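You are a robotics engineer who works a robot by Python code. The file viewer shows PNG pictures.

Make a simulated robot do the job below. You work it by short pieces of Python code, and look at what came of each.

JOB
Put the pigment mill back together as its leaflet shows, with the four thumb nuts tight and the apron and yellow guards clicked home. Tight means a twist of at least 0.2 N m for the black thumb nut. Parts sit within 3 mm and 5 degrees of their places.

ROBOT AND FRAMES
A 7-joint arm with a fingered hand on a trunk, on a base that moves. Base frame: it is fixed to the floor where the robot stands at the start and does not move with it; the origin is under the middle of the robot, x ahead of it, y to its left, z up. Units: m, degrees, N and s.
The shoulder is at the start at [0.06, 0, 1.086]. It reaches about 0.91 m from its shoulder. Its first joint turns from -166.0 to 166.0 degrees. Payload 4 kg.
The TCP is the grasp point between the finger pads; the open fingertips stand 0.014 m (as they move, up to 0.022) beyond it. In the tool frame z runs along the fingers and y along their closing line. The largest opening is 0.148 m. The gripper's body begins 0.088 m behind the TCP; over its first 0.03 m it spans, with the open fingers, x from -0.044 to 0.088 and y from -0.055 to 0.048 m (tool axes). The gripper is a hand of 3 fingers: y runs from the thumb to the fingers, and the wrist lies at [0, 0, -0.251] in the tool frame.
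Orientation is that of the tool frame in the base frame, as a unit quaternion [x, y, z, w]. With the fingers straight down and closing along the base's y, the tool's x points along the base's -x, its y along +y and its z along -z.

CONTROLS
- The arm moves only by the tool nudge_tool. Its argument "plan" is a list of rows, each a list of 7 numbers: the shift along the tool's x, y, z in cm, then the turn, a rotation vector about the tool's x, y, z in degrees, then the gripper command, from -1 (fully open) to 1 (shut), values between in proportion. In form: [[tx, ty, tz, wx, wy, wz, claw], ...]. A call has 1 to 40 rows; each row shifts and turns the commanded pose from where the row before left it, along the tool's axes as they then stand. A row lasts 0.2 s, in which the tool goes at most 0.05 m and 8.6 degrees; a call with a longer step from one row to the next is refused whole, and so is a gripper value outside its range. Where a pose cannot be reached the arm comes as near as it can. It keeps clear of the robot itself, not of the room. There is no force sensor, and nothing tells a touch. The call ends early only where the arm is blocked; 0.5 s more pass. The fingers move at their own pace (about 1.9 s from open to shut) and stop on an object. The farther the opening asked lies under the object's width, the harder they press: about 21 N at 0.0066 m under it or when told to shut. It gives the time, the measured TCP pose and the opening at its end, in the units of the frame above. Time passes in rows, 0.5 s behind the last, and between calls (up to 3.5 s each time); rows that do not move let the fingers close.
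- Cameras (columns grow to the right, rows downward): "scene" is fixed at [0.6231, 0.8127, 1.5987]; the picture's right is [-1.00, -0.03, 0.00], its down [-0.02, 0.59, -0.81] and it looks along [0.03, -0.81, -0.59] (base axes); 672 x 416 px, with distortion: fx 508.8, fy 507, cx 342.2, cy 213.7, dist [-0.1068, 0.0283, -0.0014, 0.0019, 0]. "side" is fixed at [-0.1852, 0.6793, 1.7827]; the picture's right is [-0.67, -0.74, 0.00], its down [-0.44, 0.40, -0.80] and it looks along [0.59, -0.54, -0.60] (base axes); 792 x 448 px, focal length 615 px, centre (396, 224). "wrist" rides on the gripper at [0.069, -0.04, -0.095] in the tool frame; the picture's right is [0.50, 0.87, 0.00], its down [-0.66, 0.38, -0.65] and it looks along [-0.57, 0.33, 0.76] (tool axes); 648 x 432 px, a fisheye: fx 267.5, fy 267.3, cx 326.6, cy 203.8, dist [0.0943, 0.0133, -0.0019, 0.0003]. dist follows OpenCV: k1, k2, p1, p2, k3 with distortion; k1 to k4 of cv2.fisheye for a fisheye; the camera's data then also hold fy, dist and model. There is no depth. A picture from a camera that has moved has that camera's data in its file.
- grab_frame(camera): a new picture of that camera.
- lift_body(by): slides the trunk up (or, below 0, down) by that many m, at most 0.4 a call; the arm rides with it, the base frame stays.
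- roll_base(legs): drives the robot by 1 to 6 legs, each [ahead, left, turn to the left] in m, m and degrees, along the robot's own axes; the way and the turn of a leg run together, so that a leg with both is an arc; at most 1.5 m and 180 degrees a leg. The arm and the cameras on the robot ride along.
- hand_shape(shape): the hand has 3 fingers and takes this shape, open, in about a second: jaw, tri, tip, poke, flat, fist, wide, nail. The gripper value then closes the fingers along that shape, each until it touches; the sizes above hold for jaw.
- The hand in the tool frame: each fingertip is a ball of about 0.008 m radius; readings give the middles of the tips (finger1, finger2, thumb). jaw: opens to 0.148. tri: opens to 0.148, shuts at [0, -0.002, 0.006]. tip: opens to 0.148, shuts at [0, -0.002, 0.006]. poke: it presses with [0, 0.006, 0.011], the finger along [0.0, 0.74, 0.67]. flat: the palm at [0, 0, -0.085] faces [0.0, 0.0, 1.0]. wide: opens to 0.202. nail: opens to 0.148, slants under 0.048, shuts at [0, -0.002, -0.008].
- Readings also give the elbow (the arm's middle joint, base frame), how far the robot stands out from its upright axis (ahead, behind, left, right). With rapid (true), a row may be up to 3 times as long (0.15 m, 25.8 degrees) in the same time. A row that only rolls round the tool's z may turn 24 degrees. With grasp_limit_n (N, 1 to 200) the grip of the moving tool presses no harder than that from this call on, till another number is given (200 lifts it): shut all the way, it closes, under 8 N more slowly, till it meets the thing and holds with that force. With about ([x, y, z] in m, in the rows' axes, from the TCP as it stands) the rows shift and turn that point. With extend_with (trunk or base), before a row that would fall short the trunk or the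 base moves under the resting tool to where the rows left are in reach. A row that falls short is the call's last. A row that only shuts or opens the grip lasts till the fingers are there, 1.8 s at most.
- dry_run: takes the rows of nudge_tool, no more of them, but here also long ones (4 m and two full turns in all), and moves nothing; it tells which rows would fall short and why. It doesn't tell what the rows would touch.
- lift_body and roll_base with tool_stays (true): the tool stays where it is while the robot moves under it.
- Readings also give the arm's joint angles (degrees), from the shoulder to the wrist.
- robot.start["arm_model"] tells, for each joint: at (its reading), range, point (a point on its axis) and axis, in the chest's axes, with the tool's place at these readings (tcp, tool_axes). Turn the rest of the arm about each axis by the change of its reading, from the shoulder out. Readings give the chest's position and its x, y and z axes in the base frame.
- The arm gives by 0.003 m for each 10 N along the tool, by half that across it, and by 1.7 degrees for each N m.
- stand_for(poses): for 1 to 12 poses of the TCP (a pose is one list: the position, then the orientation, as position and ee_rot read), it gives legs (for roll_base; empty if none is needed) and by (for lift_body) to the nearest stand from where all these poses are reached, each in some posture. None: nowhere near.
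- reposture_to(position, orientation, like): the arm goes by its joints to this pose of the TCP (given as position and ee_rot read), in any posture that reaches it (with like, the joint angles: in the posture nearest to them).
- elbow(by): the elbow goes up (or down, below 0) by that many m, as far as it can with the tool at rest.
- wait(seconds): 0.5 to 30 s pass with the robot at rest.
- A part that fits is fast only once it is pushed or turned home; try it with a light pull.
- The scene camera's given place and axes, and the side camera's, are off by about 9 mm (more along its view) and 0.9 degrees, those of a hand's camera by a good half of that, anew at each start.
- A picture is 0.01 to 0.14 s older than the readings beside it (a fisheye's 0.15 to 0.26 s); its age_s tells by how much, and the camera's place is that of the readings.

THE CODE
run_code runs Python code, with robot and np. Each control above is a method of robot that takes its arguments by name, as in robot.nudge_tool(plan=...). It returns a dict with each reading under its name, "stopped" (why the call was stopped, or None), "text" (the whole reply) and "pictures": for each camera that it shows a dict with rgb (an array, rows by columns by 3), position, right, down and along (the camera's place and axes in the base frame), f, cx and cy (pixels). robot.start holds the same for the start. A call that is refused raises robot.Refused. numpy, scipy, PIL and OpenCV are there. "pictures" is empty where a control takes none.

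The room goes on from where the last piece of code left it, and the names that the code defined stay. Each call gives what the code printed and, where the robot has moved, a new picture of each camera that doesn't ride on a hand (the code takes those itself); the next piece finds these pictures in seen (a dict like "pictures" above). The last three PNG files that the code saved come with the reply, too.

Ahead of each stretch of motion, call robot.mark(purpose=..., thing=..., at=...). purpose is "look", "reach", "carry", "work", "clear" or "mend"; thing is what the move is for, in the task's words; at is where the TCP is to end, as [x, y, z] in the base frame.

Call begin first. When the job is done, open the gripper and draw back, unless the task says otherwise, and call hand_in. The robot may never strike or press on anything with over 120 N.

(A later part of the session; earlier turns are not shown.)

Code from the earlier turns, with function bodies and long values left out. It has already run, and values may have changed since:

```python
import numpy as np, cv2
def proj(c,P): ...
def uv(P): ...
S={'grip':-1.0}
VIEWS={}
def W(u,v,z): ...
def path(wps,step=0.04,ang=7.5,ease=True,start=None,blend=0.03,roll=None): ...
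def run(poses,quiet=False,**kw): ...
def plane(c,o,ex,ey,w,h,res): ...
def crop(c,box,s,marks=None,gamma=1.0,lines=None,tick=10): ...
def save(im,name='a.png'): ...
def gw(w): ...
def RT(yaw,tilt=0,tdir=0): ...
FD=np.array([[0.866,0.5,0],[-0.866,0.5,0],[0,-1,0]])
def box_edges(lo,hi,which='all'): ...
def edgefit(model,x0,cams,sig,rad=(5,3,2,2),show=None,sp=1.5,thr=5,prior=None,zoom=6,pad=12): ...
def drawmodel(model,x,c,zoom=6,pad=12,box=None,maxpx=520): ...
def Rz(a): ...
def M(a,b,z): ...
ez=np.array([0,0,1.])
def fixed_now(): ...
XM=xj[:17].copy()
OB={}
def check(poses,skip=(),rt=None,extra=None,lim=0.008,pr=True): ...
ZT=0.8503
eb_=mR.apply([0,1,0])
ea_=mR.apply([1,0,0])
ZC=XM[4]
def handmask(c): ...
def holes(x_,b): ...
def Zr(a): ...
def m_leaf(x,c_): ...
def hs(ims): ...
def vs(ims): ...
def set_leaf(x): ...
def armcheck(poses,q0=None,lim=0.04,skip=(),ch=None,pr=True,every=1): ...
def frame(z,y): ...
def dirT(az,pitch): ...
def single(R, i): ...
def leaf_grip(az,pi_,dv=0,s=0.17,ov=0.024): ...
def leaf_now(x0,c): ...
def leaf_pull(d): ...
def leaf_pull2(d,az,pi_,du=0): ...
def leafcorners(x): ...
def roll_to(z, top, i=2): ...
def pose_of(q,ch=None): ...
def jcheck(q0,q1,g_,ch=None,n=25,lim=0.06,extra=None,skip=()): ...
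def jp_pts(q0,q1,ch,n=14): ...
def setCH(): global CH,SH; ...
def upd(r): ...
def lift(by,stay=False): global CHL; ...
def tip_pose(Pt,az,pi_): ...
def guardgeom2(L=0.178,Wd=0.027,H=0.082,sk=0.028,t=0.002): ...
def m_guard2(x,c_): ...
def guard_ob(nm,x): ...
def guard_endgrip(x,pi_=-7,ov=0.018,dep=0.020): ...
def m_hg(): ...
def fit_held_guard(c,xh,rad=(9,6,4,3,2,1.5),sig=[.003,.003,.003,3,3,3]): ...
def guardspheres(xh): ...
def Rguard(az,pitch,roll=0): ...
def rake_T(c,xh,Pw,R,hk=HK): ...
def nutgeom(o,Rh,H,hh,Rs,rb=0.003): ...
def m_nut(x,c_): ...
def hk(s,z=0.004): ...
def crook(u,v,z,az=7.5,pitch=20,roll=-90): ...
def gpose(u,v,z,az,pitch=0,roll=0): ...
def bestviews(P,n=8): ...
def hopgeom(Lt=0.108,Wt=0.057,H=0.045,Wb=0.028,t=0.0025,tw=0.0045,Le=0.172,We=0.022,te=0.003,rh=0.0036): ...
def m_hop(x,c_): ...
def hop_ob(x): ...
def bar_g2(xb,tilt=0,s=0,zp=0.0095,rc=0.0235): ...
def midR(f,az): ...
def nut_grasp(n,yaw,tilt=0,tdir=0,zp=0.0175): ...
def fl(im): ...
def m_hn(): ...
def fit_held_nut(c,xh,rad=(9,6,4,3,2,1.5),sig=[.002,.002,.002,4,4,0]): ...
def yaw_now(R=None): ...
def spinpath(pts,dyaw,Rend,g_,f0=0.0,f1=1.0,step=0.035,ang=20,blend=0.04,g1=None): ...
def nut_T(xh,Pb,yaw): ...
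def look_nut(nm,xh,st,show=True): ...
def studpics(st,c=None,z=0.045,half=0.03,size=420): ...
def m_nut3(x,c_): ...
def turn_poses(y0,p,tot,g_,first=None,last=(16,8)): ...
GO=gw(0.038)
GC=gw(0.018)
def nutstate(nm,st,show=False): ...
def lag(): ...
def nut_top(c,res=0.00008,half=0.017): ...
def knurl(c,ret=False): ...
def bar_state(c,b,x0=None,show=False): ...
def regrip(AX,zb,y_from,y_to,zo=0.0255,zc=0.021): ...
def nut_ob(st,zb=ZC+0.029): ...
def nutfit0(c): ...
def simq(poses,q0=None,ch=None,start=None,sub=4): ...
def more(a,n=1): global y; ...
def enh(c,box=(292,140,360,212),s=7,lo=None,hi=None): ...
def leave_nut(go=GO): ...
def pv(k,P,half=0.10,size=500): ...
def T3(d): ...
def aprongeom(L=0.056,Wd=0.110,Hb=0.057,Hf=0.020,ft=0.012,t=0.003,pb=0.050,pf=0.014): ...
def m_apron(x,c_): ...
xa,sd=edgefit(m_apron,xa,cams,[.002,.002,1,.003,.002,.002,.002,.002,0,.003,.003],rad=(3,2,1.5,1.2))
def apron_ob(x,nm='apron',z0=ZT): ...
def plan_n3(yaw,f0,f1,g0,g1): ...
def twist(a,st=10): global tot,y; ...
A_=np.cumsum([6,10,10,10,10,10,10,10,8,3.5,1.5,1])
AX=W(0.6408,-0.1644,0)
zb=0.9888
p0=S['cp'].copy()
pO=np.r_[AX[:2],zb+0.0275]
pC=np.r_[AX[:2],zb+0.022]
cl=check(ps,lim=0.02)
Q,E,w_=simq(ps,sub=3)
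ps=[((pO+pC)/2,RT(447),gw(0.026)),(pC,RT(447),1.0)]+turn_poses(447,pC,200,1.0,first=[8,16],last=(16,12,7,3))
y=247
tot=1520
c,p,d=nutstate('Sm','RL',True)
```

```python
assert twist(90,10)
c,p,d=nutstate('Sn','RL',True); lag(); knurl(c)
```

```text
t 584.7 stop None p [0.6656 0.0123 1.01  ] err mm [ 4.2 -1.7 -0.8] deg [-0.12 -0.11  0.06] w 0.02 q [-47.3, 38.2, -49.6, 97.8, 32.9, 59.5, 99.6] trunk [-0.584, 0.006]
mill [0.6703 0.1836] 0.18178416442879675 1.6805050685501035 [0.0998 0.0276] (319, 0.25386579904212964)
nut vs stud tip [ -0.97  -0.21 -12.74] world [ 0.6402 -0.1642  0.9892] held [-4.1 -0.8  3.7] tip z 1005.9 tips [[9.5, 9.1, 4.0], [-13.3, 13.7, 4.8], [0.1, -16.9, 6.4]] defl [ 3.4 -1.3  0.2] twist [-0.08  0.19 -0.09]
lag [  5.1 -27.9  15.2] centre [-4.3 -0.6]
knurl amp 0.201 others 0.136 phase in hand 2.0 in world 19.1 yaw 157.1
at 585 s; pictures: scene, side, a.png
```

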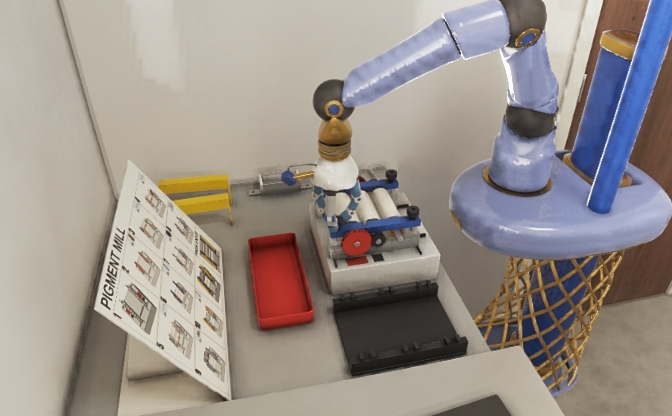

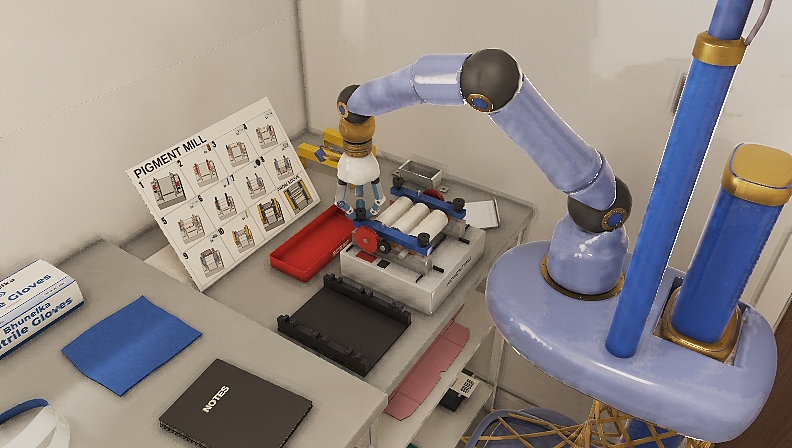

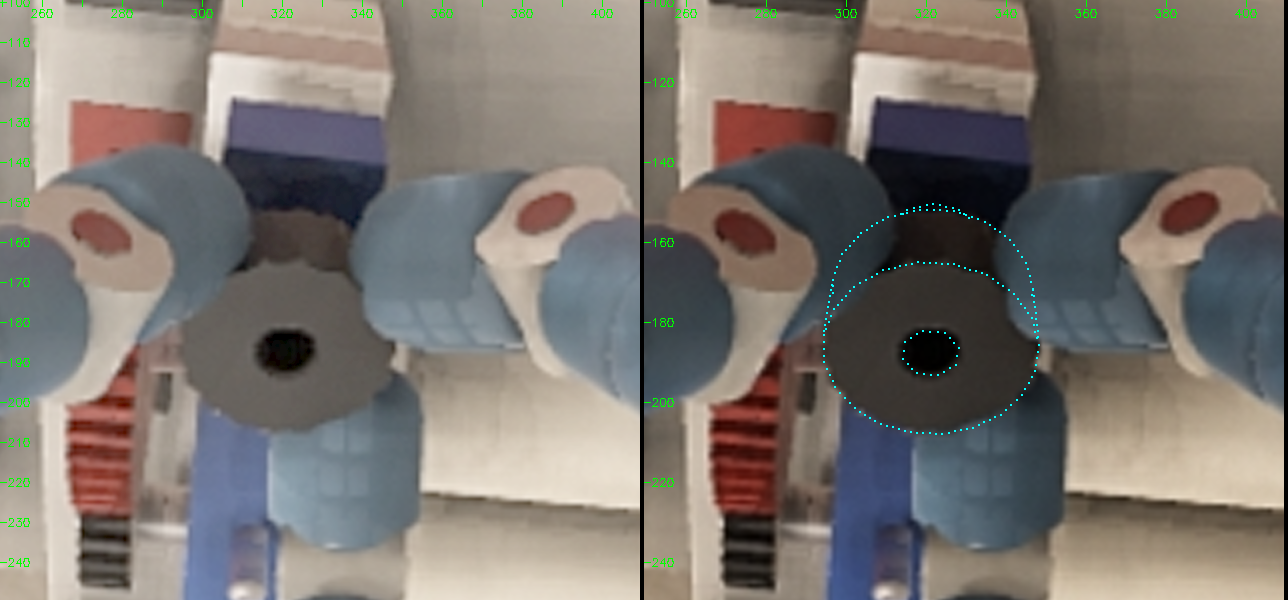

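```python
ps,pC=regrip(AX,0.9885,y,330,zo=0.0275,zc=0.022); ps[0]=(ps[0][0],ps[0][1],gw(0.034)); ps[-1]=(ps[-1][0],ps[-1][1],1.0)
A_=np.cumsum([6,10,10,10,10,10,8,3.5,1.5,1]); ps+=[(pC,RT(330-a),1.0) for a in A_]; y=330-A_[-1]; tot+=A_[-1]
Q,E,w_=simq(ps,sub=2); assert E[:,1].min()>-0.40 and w_<0.0003
assert run(ps)
c,p,d=nutstate('So','RL',True); lag(); knurl(c)
```

```text
t 589.8 stop None p [0.6605 0.0147 1.0091] err mm [-0.9  0.7 -1.4] deg [-0.25  0.07  0.72] w 0.0232 q [-31.4, 31.2, -25.5, 97.9, 15.6, 54.7, 9.4] trunk [-0.584, 0.006]
mill [-0.329   0.1948] 0.07360666533162763 0.2782540686413684 [-0.0495 -0.1263] (318, 0.32289336027278115)
nut vs stud tip [  0.04   0.53 -10.54] world [ 0.6403 -0.1635  0.99  ] held [ 0.  -0.3  1.5] tip z 1005.4 tips [[16.6, 0.3, 3.7], [-8.1, 15.4, 4.5], [0.0, -17.4, 4.1]] defl [-0.5  0.7 -1. ] twist [ 0.11 -0.3  -0.76]
lag [-28.5 -34.4   2.1] centre [-0.6 -0.2]
knurl amp 0.116 others 0.147 phase in hand 16.6 in world 17.4 yaw 260.8
at 590 s; pictures: scene, side, a.png
```

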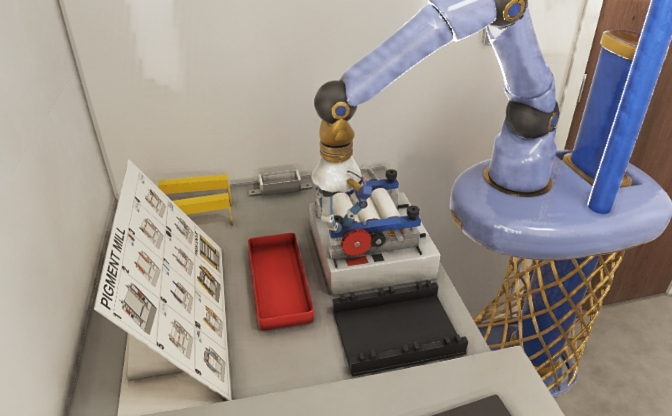

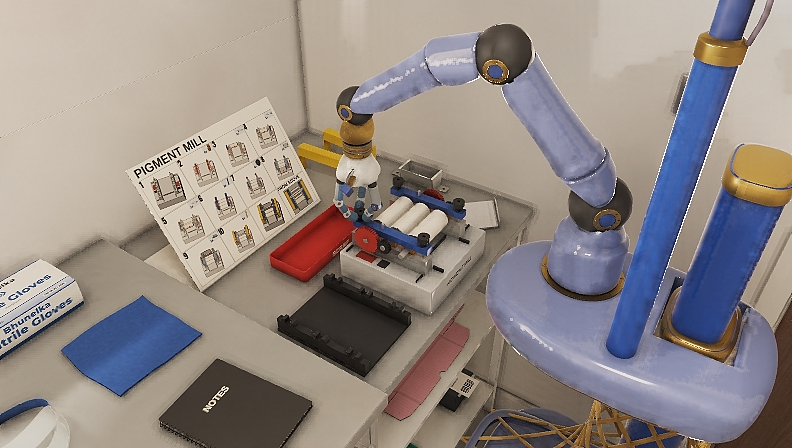

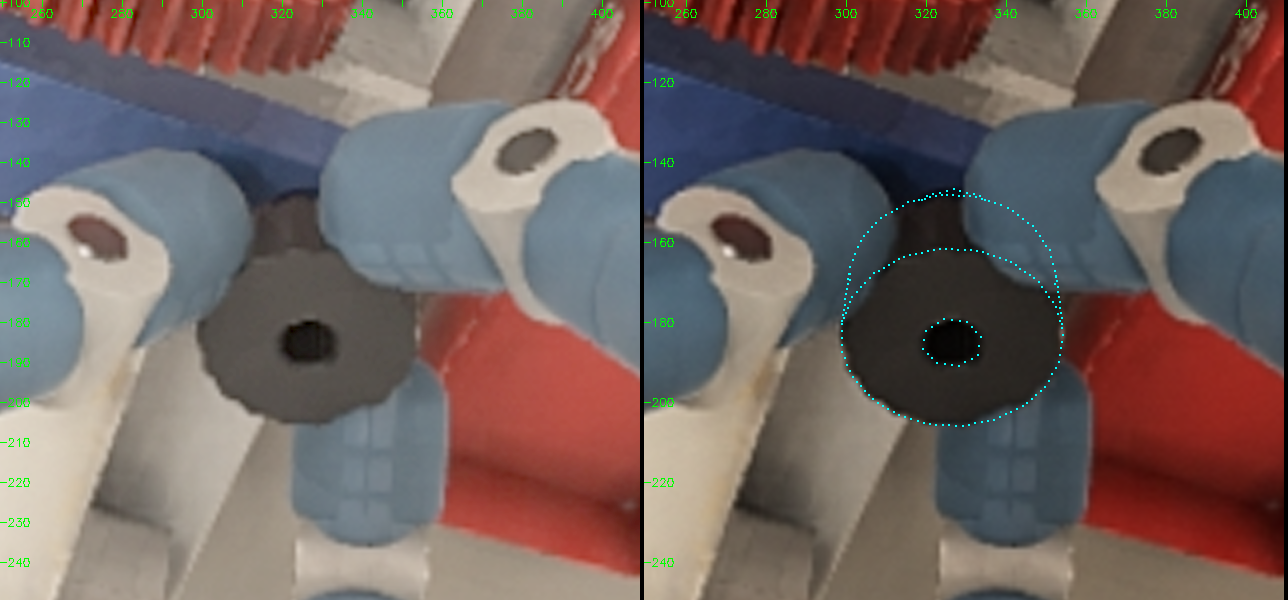

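```python
def mv(k,a0,a1,b0,b1,z,res=0.0003):
    cc=VIEWS[k]; im=plane(cc,M(a1,b1,z),-eb_,-ea_,b1-b0,a1-a0,res)
    for a in np.arange(np.ceil(a0/0.01)*0.01,a1,0.01):
        for b in np.arange(np.ceil(b0/0.01)*0.01,b1,0.01): cv2.circle(im,(int(round((b1-b)/res)),int(round((a1-a)/res))),1,(0,255,0),-1)
        cv2.putText(im,'%d'%round(a*1000),(0,int((a1-a)/res)+4),0,0.35,(0,255,0),1)
    for b in np.arange(np.ceil(b0/0.02)*0.02,b1,0.02): cv2.putText(im,'%d'%round(b*1000),(int((b1-b)/res)-10,10),0,0.35,(0,255,0),1)
    cv2.putText(im,k,(30,30),0,0.6,(255,255,0),1); return im
def visviews(P,rmax=0.3):
    o=[]
    for k,cc in VIEWS.items():
        d=P-cc['position']; r=np.linalg.norm(d,axis=1)
        if (d@cc['along']/r).min()<0.2 or r.mean()>rmax: continue
        q=proj(cc,P); ok=(q[:,0]>20)&(q[:,0]<628)&(q[:,1]>3)&(q[:,1]<420)&(np.hypot(q[:,0]-326,q[:,1]-204)<320)
        hm=handmask(cc); vis=np.mean([bool(ok[i] and hm[int(q[i,1]),int(q[i,0])]) for i in range(len(P))])
        if vis>0.7: o.append((k,round(vis,1),round(r.mean(),2)))
    return o
print([ (k,float(a),float(b)) for k,a,b in visviews(np.array([M(a,b,0.925) for a in(-0.12,-0.095,-0.065) for b in (-0.058,0,0.058)]))])
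```

```text
[('b2e', 0.8, 0.18), ('b2f', 0.9, 0.18), ('b2g', 0.9, 0.17), ('b2h', 0.9, 0.17), ('b2i', 0.9, 0.19), ('b2j', 0.9, 0.19), ('b2k', 0.9, 0.19), ('b1c', 0.8, 0.18), ('b1d', 0.8, 0.19), ('b1e', 0.8, 0.19), ('b1f', 0.8, 0.18), ('b1g', 0.8, 0.18), ('b1h', 0.8, 0.19), ('b1i', 0.8, 0.19), ('B3c', 1.0, 0.24), ('B3d', 1.0, 0.24), ('B3e', 1.0, 0.24), ('B3f', 0.9, 0.27), ('R2i', 0.8, 0.14), ('R2l', 0.9, 0.21), ('R2m', 0.8, 0.2), ('R2n', 0.8, 0.2), ('R2o', 0.8, 0.2), ('R2p', 0.8, 0.2), ('R2q', 0.8, 0.19), ('R2r', 0.8, 0.2), ('R2s', 0.8, 0.2), ('R2t', 0.9, 0.24), ('L0', 0.9, 0.24), ('Ob', 0.8, 0.26), ('Oc', 0.8, 0.26), ('Og', 0.9, 0.25), ('Ok', 0.8, 0.21), ('Ol', 0.8, 0.23), ('Oo', 1.0, 0.22), ('Op', 1.0, 0.21), ('Os', 1.0, 0.28), ('Qb', 1.0, 0.29), ('Qc', 1.0, 0.29), ('Qd', 0.9, 0.29), ('Sg', 0.9, 0.22), ('Sh0', 0.9, 0.22), ('Sh1', 0.9, 0.22), ('Sh2', 0.9, 0.22), ('Sj', 0.9, 0.22), ('Sl', 0.9, 0.22), ('Sm', 0.8, 0.29), ('So', 1.0, 0.28)]
at 590 s; pictures: none, as the robot has not moved
```

```python
ZB=XM[3]
save(vs([hs([mv(k,-0.14,-0.04,-0.13,0.13,ZB+0.005,0.00035) for k in ks]) for ks in (('b2g','B3d'),('Op','Sh1'),('b1f','Oo'))]),'a.png')
```

```text
at 590 s; pictures: a.png
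```

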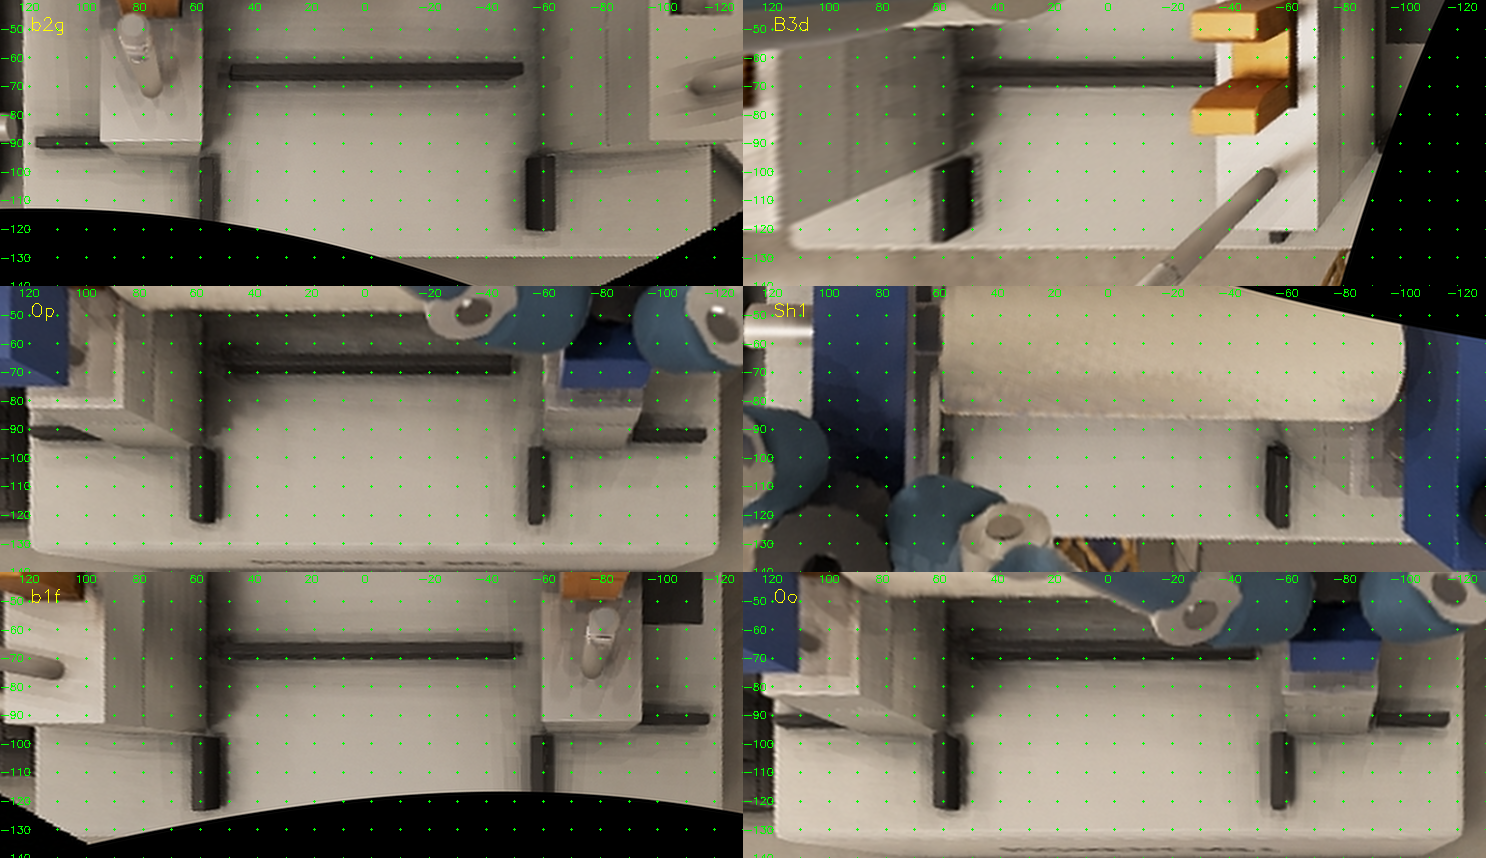

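```python
import inspect
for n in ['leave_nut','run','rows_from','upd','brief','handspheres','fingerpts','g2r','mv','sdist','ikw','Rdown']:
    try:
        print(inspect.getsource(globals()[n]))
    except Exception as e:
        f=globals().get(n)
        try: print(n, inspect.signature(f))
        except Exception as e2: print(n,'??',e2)
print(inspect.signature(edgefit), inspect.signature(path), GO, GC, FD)
save([VIEWS['Ph']['rgb'],VIEWS['Pi']['rgb']],'a.png')
sc,sd_=fixed_now(); save([cv2.resize(sc['rgb'],None,fx=1.4,fy=1.4),cv2.resize(sd_['rgb'],None,fx=1.3,fy=1.3)],'b.png')
```

```text
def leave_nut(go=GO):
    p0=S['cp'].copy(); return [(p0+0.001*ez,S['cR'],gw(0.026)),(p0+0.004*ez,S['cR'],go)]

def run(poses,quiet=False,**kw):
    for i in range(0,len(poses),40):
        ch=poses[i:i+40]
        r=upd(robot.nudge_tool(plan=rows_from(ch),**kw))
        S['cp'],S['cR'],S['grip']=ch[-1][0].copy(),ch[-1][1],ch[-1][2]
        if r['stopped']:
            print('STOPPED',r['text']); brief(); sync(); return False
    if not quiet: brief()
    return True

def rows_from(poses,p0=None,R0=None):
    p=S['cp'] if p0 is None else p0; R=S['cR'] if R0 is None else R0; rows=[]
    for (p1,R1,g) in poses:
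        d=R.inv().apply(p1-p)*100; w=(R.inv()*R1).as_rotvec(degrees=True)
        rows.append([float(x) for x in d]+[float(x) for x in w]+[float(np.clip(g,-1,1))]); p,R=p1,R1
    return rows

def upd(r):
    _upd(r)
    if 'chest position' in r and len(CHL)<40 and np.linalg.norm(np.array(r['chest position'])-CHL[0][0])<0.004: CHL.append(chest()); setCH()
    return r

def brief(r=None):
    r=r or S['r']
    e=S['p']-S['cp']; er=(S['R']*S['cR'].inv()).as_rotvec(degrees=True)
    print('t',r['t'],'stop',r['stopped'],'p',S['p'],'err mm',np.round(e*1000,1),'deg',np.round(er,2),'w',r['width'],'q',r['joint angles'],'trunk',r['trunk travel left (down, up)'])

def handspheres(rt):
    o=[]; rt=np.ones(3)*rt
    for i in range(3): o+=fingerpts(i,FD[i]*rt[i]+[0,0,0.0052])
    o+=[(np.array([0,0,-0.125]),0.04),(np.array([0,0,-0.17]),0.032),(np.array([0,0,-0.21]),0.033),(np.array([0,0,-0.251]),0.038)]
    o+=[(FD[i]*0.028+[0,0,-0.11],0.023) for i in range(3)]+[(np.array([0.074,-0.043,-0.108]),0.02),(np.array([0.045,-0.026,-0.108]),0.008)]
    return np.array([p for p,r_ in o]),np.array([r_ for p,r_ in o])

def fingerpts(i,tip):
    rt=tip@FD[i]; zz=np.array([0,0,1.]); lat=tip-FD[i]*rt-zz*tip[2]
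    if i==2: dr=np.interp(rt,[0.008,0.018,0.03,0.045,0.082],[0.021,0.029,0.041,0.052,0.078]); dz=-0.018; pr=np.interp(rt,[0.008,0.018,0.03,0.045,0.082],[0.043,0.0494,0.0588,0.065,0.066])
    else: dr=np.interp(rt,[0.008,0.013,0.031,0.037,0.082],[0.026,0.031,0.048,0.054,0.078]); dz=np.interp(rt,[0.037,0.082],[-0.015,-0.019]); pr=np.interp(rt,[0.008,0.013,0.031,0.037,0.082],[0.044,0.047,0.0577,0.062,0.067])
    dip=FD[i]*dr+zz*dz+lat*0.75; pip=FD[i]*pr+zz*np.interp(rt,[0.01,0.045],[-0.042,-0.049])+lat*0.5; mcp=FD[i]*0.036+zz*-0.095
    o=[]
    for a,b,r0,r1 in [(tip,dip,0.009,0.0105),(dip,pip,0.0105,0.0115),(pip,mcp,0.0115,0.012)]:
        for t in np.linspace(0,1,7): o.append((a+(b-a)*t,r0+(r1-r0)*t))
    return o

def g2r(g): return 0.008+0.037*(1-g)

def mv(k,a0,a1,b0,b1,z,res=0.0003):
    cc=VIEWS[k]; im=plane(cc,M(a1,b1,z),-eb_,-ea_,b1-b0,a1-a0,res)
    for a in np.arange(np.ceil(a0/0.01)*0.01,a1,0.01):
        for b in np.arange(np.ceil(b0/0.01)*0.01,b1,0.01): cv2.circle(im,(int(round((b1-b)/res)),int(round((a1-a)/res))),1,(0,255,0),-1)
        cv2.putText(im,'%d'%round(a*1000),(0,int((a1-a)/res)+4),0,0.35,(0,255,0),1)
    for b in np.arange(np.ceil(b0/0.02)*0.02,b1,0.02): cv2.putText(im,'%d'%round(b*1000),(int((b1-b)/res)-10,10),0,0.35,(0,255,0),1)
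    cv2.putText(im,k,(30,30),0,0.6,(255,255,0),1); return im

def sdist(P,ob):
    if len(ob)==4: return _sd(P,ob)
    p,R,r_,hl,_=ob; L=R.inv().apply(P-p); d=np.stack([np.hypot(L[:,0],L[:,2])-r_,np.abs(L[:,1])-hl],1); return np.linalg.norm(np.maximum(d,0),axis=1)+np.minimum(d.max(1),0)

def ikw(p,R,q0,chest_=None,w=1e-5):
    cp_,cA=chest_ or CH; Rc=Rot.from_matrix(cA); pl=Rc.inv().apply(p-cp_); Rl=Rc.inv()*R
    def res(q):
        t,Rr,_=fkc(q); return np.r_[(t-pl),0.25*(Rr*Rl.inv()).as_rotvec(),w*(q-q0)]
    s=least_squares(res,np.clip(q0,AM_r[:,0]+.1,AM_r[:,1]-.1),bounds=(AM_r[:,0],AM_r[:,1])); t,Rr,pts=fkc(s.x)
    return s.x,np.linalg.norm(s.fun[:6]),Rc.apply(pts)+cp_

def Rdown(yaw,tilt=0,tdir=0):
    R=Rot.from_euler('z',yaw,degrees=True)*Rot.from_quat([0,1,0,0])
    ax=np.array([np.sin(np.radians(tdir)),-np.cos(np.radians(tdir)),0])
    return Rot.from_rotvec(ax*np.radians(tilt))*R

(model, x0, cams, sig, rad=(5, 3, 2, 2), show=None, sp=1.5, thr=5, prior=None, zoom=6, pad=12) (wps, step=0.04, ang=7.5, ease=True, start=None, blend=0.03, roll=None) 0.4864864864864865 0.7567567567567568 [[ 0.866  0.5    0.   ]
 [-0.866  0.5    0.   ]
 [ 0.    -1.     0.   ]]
at 590 s; pictures: a.png, b.png
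```

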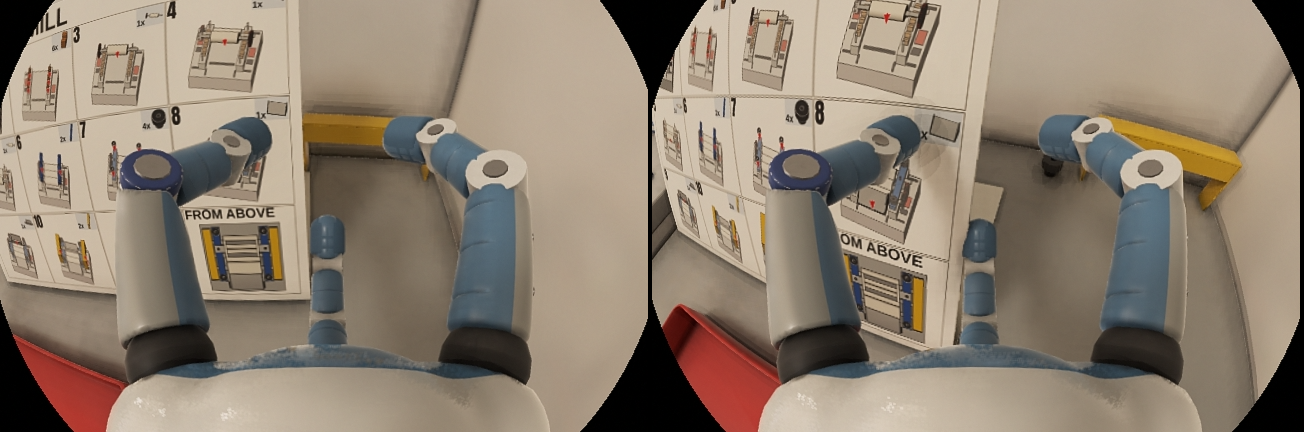

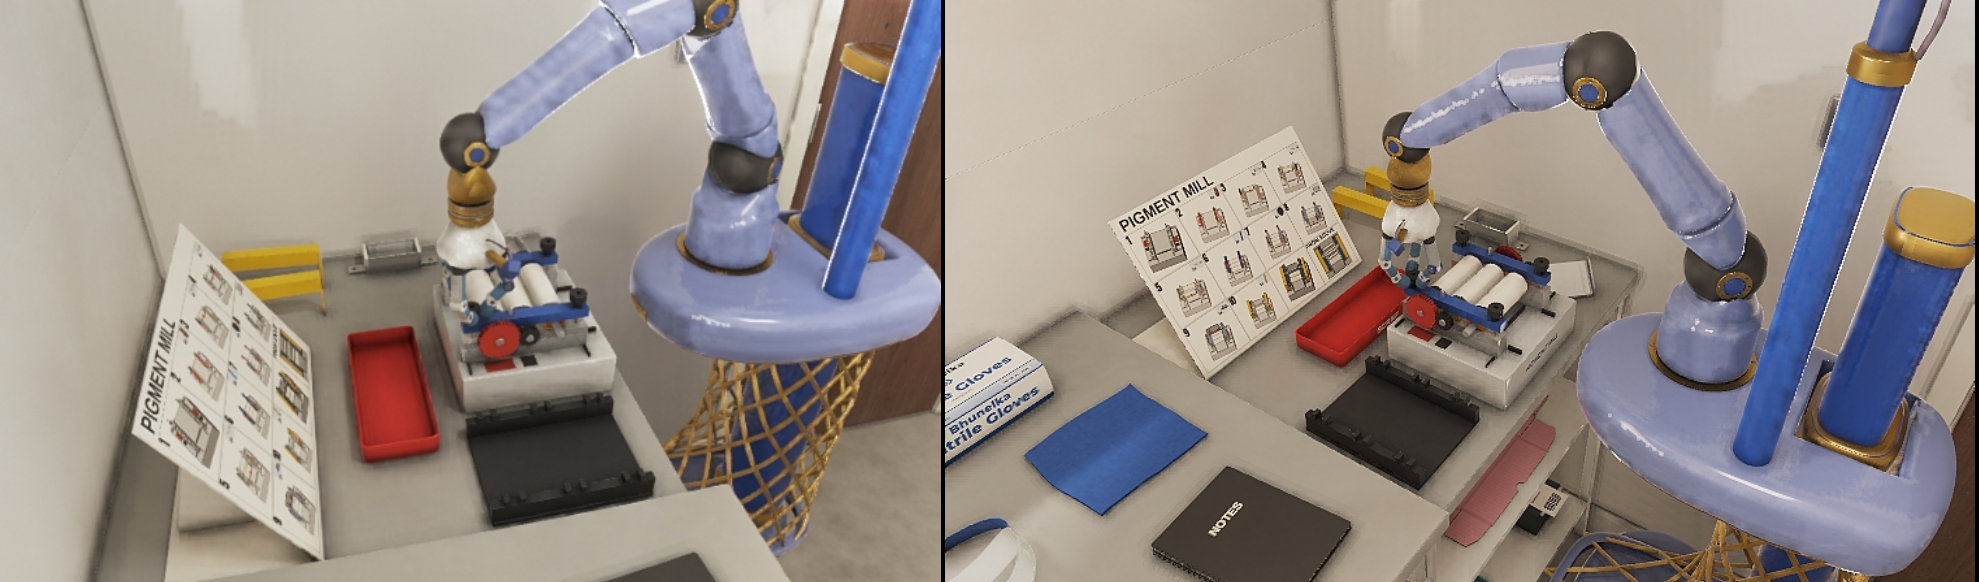

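```python
c=VIEWS['Ph']; 
ims=[crop(VIEWS['Ph'],(175,200,300,300),5),crop(VIEWS['Pi'],(170,130,310,250),4.2),crop(VIEWS['Ph'],(0,205,110,290),5.5)]
save(ims,'a.png')
Pa=np.array([W(xa[0],xa[1],ZT+0.03)+Rz(xa[2]).apply([sx*0.028,sy*0.054,0]) for sx in(-1,1) for sy in(-1,1)])
vv=visviews(Pa,0.32); print(vv); print(xa)
```

```text
[('b1c', np.float64(0.8), np.float64(0.27)), ('b1d', np.float64(1.0), np.float64(0.27)), ('b1e', np.float64(1.0), np.float64(0.27)), ('b1f', np.float64(1.0), np.float64(0.27)), ('b1g', np.float64(1.0), np.float64(0.27)), ('b1h', np.float64(1.0), np.float64(0.27)), ('b1i', np.float64(1.0), np.float64(0.27)), ('b1j', np.float64(1.0), np.float64(0.28)), ('b1k', np.float64(1.0), np.float64(0.28)), ('b1l', np.float64(1.0), np.float64(0.3)), ('B4c', np.float64(0.8), np.float64(0.28)), ('B4d', np.float64(0.8), np.float64(0.28)), ('B4e', np.float64(0.8), np.float64(0.28)), ('B4g', np.float64(0.8), np.float64(0.28)), ('B4h', np.float64(0.8), np.float64(0.27)), ('B4i', np.float64(0.8), np.float64(0.27)), ('B4f', np.float64(1.0), np.float64(0.3)), ('Ma', np.float64(0.8), np.float64(0.31)), ('Nh', np.float64(1.0), np.float64(0.31)), ('Ni', np.float64(1.0), np.float64(0.31)), ('Nj', np.float64(1.0), np.float64(0.31)), ('Nm', np.float64(1.0), np.float64(0.31)), ('Ok', np.float64(0.8), np.float64(0.31)), ('Ol', np.float64(1.0), np.float64(0.29)), ('Om', np.float64(0.8), np.float64(0.28)), ('On', np.float64(0.8), np.float64(0.28)), ('Oo', np.float64(0.8), np.float64(0.3)), ('Ov', np.float64(1.0), np.float64(0.32)), ('Sb', np.float64(0.8), np.float64(0.17)), ('Sc', np.float64(0.8), np.float64(0.17))]
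[  0.4983  -0.4584 -47.5856   0.0574   0.1093   0.0586   0.0226   0.0121   0.003    0.0503   0.0099]
at 590 s; pictures: a.png
```

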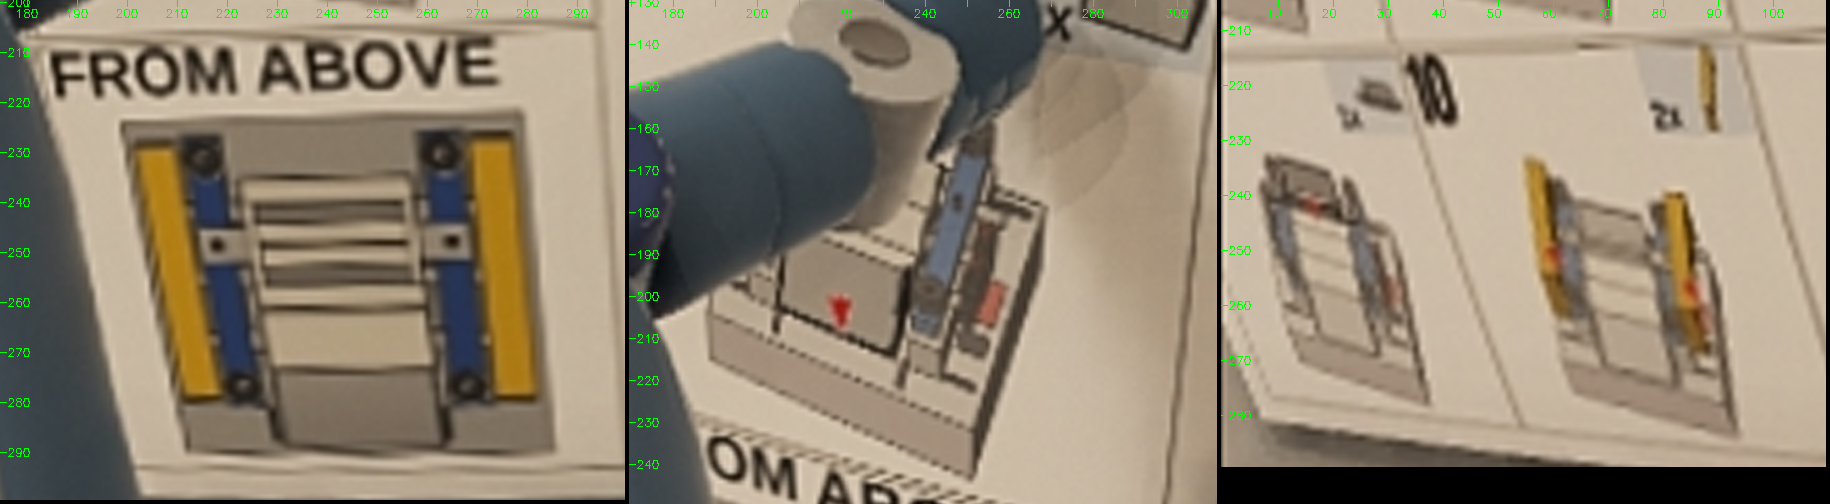

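```python
P0=W(xa[0],xa[1],ZT+0.025)
allv=[]
for k,cc in VIEWS.items():
    if cc.get('model')!='fisheye': continue
    d=P0-cc['position']; r=np.linalg.norm(d)
    if d@cc['along']/r<0.35 or r>0.30: continue
    q=proj(cc,P0)[0]
    if 20<q[0]<628 and 10<q[1]<400: allv.append((round(r,2),k,round(np.degrees(np.arctan2(*(uv(-d)[[1,0]])))),round(np.degrees(np.arcsin(-d[2]/r)))))
print(sorted(allv))
ks=[a[1] for a in sorted(allv)][:4]+['b1d','B4f','Ol','Nh']
ims=[pv(k,P0,0.085,440) for k in ks]
save(vs([hs(ims[:4]),hs(ims[4:])]),'a.png')
```

```text
[(np.float64(0.17), 'Sb', -142, 38), (np.float64(0.17), 'Sc', -142, 38), (np.float64(0.21), 'Sa', -144, 53), (np.float64(0.26), 'b1g', 107, 53), (np.float64(0.27), 'B4e', 90, 51), (np.float64(0.27), 'B4g', 89, 51), (np.float64(0.27), 'B4h', 93, 52), (np.float64(0.27), 'B4i', 93, 51), (np.float64(0.27), 'b1c', 113, 51), (np.float64(0.27), 'b1d', 107, 53), (np.float64(0.27), 'b1e', 107, 53), (np.float64(0.27), 'b1f', 108, 53), (np.float64(0.27), 'b1h', 107, 53), (np.float64(0.27), 'b1i', 107, 53), (np.float64(0.28), 'B4c', 91, 53), (np.float64(0.28), 'B4d', 89, 52), (np.float64(0.28), 'Ol', 69, 57), (np.float64(0.28), 'Om', 68, 59), (np.float64(0.28), 'On', 128, 59), (np.float64(0.28), 'b1j', 104, 48), (np.float64(0.28), 'b1k', 103, 47), (np.float64(0.29), 'Mb', 3, 19), (np.float64(0.3), 'Oo', 122, 53), (np.float64(0.3), 'b1l', 108, 57)]
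at 590 s; pictures: a.png
```

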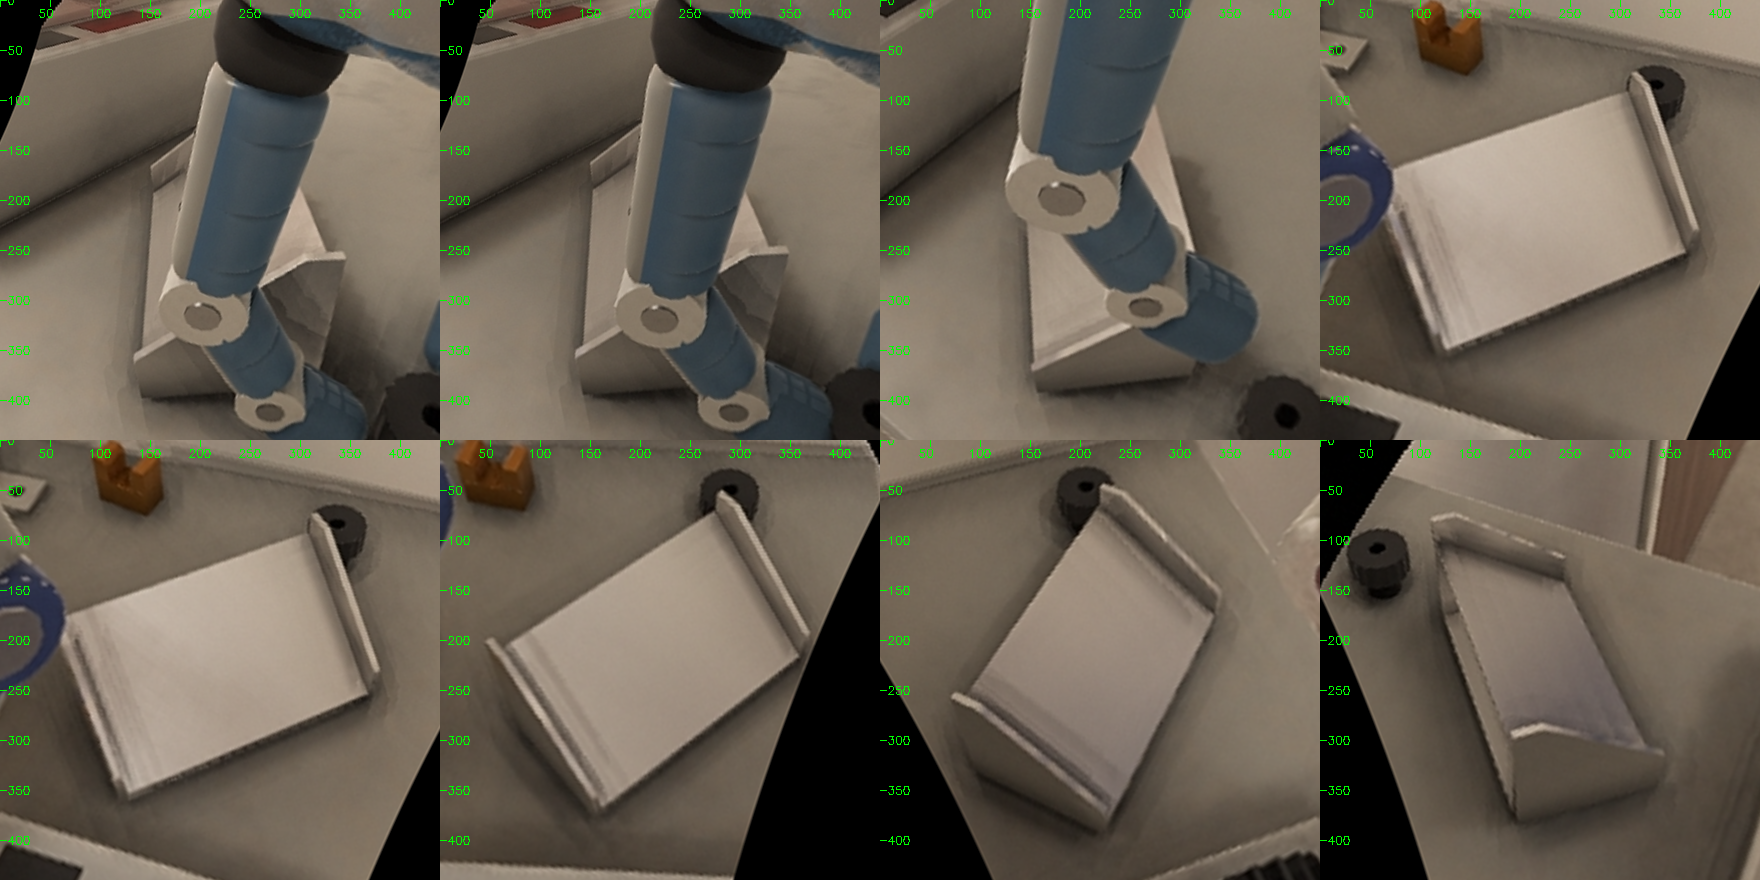

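```python
Ps=np.array([M(a,b,ZB) for a in(-0.125,-0.07) for b in(-0.06,0,0.06)])
vv=visviews(Ps,0.22); print([(k,float(a),float(b)) for k,a,b in vv])
for k in ['table','base','cheekL','barLs','barRs','NFL','NFR','gusset','plate','seatR0','seatR1','seatR2','wallR']:
    o=OB[k]; print(k,np.round(uv(o[0]),4),[np.round(z,4) for z in o[2:]])
print({k:v for k,v in S['r'].items() if k not in('text','pictures')})
```

```text
[('b2f', 0.8, 0.18), ('b2g', 0.8, 0.18), ('b2h', 0.8, 0.18), ('b2i', 0.8, 0.2), ('b2j', 0.8, 0.2), ('b2k', 0.8, 0.2), ('Ok', 0.8, 0.21), ('Op', 1.0, 0.22)]
table [0. 0. 0.] [array([ 0.39, -0.7 ,  0.5 ]), array([1.3   , 0.105 , 0.8495])]
base [ 0.5599 -0.2385  0.    ] [array([-0.1315, -0.1242,  0.8495]), array([0.1043, 0.1242, 0.9205])]
cheekL [ 0.5599 -0.2385  0.    ] [array([-0.095,  0.061,  0.9  ]), array([0.095 , 0.089 , 0.9587])]
barLs [ 0.5607 -0.1635  0.    ] [array([-0.0945, -0.011 ,  0.9727]), array([0.0945, 0.011 , 0.9877])]
barRs [ 0.5599 -0.2385  0.    ] [array([-0.0945, -0.086 ,  0.9727]), array([ 0.0945, -0.064 ,  0.9877])]
NFL [ 0.4807 -0.1626  0.    ] [array([-0.012 , -0.012 ,  0.9877]), array([0.012 , 0.012 , 1.0127])]
NFR [ 0.4791 -0.3126  0.    ] [array([-0.012 , -0.012 ,  0.9877]), array([0.012 , 0.012 , 1.0127])]
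gusset [ 0.8851 -0.1106  0.8503] [array([-0.13,  0.06,  0.  ]), array([0.13, 0.18, 0.1 ])]
plate [ 0.8851 -0.1106  0.8503] [array([-0.2105,  0.    ,  0.    ]), array([0.2105, 0.1918, 0.003 ])]
seatR0 [ 0.6049 -0.239   0.9647] [np.float64(0.022), np.float64(0.055), np.int64(0)]
seatR1 [ 0.5599 -0.2385  0.9647] [np.float64(0.022), np.float64(0.055), np.int64(0)]
seatR2 [ 0.5149 -0.238   0.9657] [np.float64(0.022), np.float64(0.055), np.int64(0)]
wallR [0. 0. 0.] [array([-1., -1.,  0.]), array([ 2.   , -0.606,  2.   ])]
{'stopped': None, 't': 589.8, 'position': [0.6605, 0.0147, 1.0091], 'ee_rot': [0.667, 0.745, -0.002, 0.001], 'width': 0.0232, 'shape': 'jaw', 'fingertips': [[0.0166, 0.0003, 0.0037], [-0.0081, 0.0154, 0.0045], [0.0, -0.0174, 0.0041]], 'joint angles': [-31.4, 31.2, -25.5, 97.9, 15.6, 54.7, 9.4], 'elbow': [0.3904, -0.0687, 1.4205], "joints allow a turn about the tool's z of": [200.0, -240.0], 'trunk travel left (down, up)': [-0.584, 0.006], 'robot x, y, heading': [0.1863, -0.2239, 15.8], 'stands out': [0.575, 0.32, 0.321, 0.283], 'chest position': [0.1847, -0.2231, 1.148], 'chest axes': [[0.9623, 0.2721, 0.0], [-0.2721, 0.9623, -0.0004], [-0.0001, 0.0003, 1.0]]}
at 590 s; pictures: none, as the robot has not moved
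```

```python
P0=M(-0.098,0,ZB)
ks=['b2f','b2j','Ok','Op']
ims=[pv(k,P0,0.085,620) for k in ks]
save(vs([hs(ims[:2]),hs(ims[2:])]),'a.png')
save([crop(sd_,(370,200,500,320),6),crop(sc,(330,190,460,300),6)],'b.png')
```

```text
at 590 s; pictures: a.png, b.png
```

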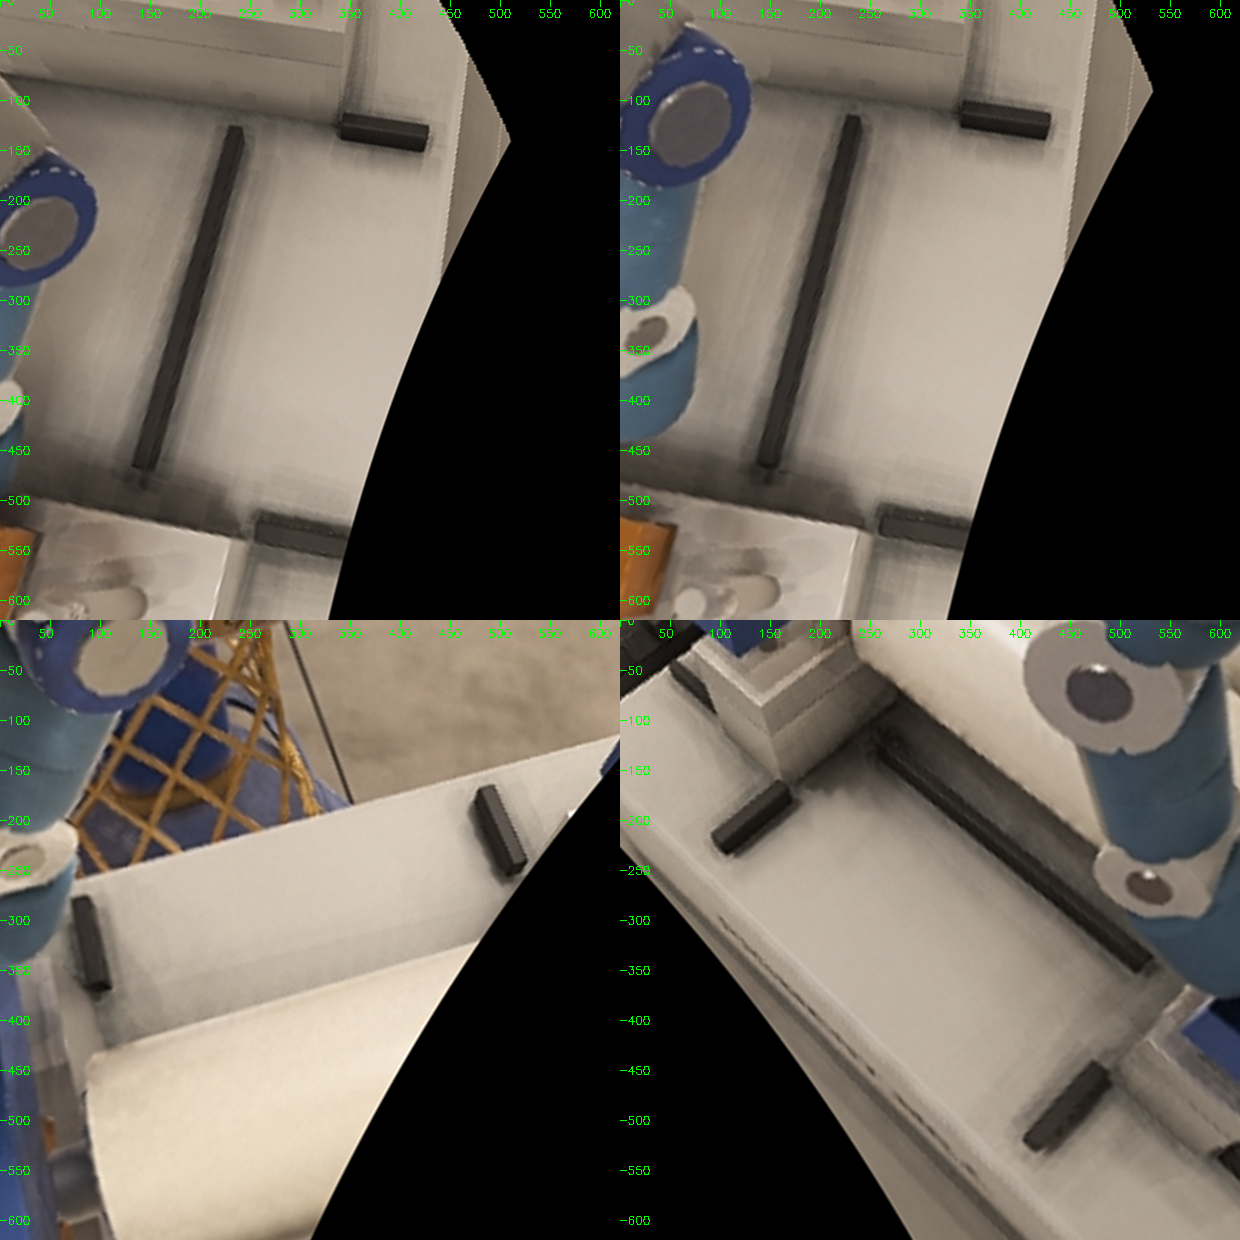

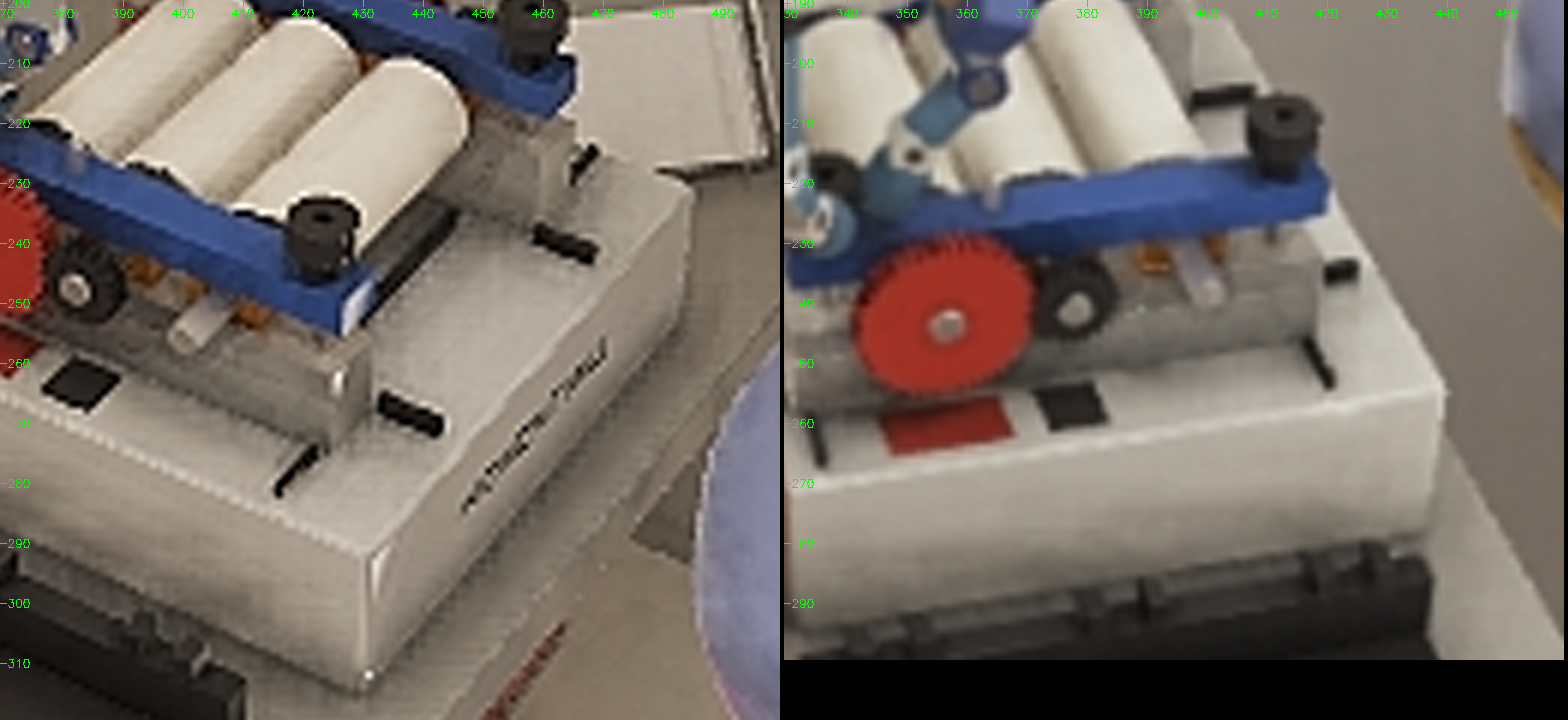

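```python
def ribgeom(a0=-0.1215,a1=-0.0955,bi=0.056,w=0.004,h=0.005,at=-0.069,bt=0.051,wt=0.004):
    Bx=[((a0,bi,0),(a1,bi+w,h)),((a0,-bi-w,0),(a1,-bi,h)),((at,-bt,0),(at+wt,bt,h))]; E=[]
    for lo,hi in Bx: E+=box_edges(lo,hi)
    return E,Bx
RMILL=Rz(XM[2])
def occl():
    return [((-0.095,0.061,0),(0.095,0.089,ZC-ZB)),((-0.095,-0.089,0),(0.095,-0.061,ZC-ZB)),((-0.0945,0.064,ZC-ZB+0.014),(0.0945,0.086,ZC-ZB+0.029)),((-0.0945,-0.086,ZC-ZB+0.014),(0.0945,-0.064,ZC-ZB+0.029))]
ks=['b2f','b2j','Op','Ok']
def m_ribs_multi(x,c):
    i=[id(VIEWS[k]) for k in ks].index(id(c)); o=x[8+3*i:11+3*i]
    E,Bx=ribgeom(*x[:8]); Bx=Bx+occl()
    if ks[i][0]=='O': Bx=Bx+[((-0.045,0,ZC-ZB+0.007),0.0225,1,-0.055,0.055)]
    return [(E,Bx,M(o[0],o[1],ZB),RMILL*Zr(o[2]))]
x0=np.r_[-0.1215,-0.0955,0.056,0.004,0.005,-0.069,0.051,0.004,np.zeros(12)]
xr,sdr=edgefit(m_ribs_multi,x0,[VIEWS[k] for k in ks],[.003,.002,.002,.001,.002,.003,.003,.001]+[.001,.001,0.4]*4,rad=(4,3,2,1.5,1.5),show=True,sp=1)
print(np.round(xr[:8]*1000,2),np.round(sdr[:8]*1000,2)); print(np.round(xr[8:].reshape(4,3)*[1000,1000,1],2),edgefit.q)
```

```text
[-122.9   -95.81   56.09    5.33    0.05  -68.35   50.32    6.43] [0.48 0.48 0.03 0.04 0.07 0.48 0.09 0.04]
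[[ 0.3  -0.89 -0.2 ]
 [ 0.55 -1.07  0.12]
 [ 0.54  1.36 -0.04]
 [-1.55 -0.31 -0.07]] (2006, 0.20421251152994557)
at 590 s; pictures: none, as the robot has not moved
```

```python
def sil_edges(lo,hi,o):
    lo,hi=np.array(lo,float),np.array(hi,float); E=[]
    for a in range(3):
        b,d=[i for i in range(3) if i!=a]
        for sb in (0,1):
            for sd in (0,1):
                fb=(o[b]>hi[b]) if sb else (o[b]<lo[b]); fd=(o[d]>hi[d]) if sd else (o[d]<lo[d])
                if fb!=fd:
                    p=np.zeros(3); p[b]=(lo,hi)[sb][b]; p[d]=(lo,hi)[sd][d]; q=p.copy(); p[a]=lo[a]; q[a]=hi[a]; E.append((p,q))
    return E
def sil_sel(lo0,hi0,o):
    sel=[];i=0
    for a in range(3):
        b,d=[j for j in range(3) if j!=a]
        for sb in (0,1):
            for sd in (0,1):
                fb=(o[b]>hi0[b]) if sb else (o[b]<lo0[b]); fd=(o[d]>hi0[d]) if sd else (o[d]<lo0[d])
                if fb!=fd: sel.append(i)
                i+=1
    return sel
RIB0=[-0.1215,-0.0955,0.056,0.004,0.005,-0.069,0.051,0.004]
def ribsil(r,c):
    o=RMILL.inv().apply(c['position']-M(0,0,ZB)); B0=ribgeom(*RIB0)[1]; Bx=ribgeom(*r)[1]; E=[]
    for (l0,h0),(l,h) in zip(B0,Bx):
        e=box_edges(l,h); E+=[e[i] for i in sil_sel(l0,h0,o)]
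    return E
def m_ribs_multi(x,c):
    i=[id(VIEWS[k]) for k in ks].index(id(c)); o=x[8+3*i:11+3*i]
    Bx=occl()
    if ks[i][0]=='O': Bx=Bx+[((-0.045,0,ZC-ZB+0.007),0.0225,1,-0.055,0.055)]
    return [(ribsil(x[:8],c),Bx,M(o[0],o[1],ZB),RMILL*Zr(o[2]))]
x0=np.r_[RIB0,np.zeros(12)]
xr,sdr=edgefit(m_ribs_multi,x0,[VIEWS[k] for k in ks],[.003,.002,.002,.001,.002,.003,.003,.001]+[.001,.001,0.4]*4,rad=(4,3,2,1.5,1.5),sp=1)
print(np.round(xr[:8]*1000,2),np.round(sdr[:8]*1000,2)); print(np.round(xr[8:].reshape(4,3)*[1000,1000,1],2),edgefit.q)
save([drawmodel(m_ribs_multi,xr,VIEWS[k],6,10,maxpx=600) for k in ks[1:]],'a.png')
```

```text
[-122.09  -96.09   56.61    4.5     3.98  -67.93   50.01    5.28] [0.49 0.48 0.05 0.08 0.19 0.48 0.15 0.08]
[[-0.13 -0.4  -0.31]
 [ 0.19 -0.76  0.06]
 [-0.58 -1.78 -0.12]
 [ 0.42  0.76  0.1 ]] (1005, 0.21581442193635972)
at 590 s; pictures: a.png
```

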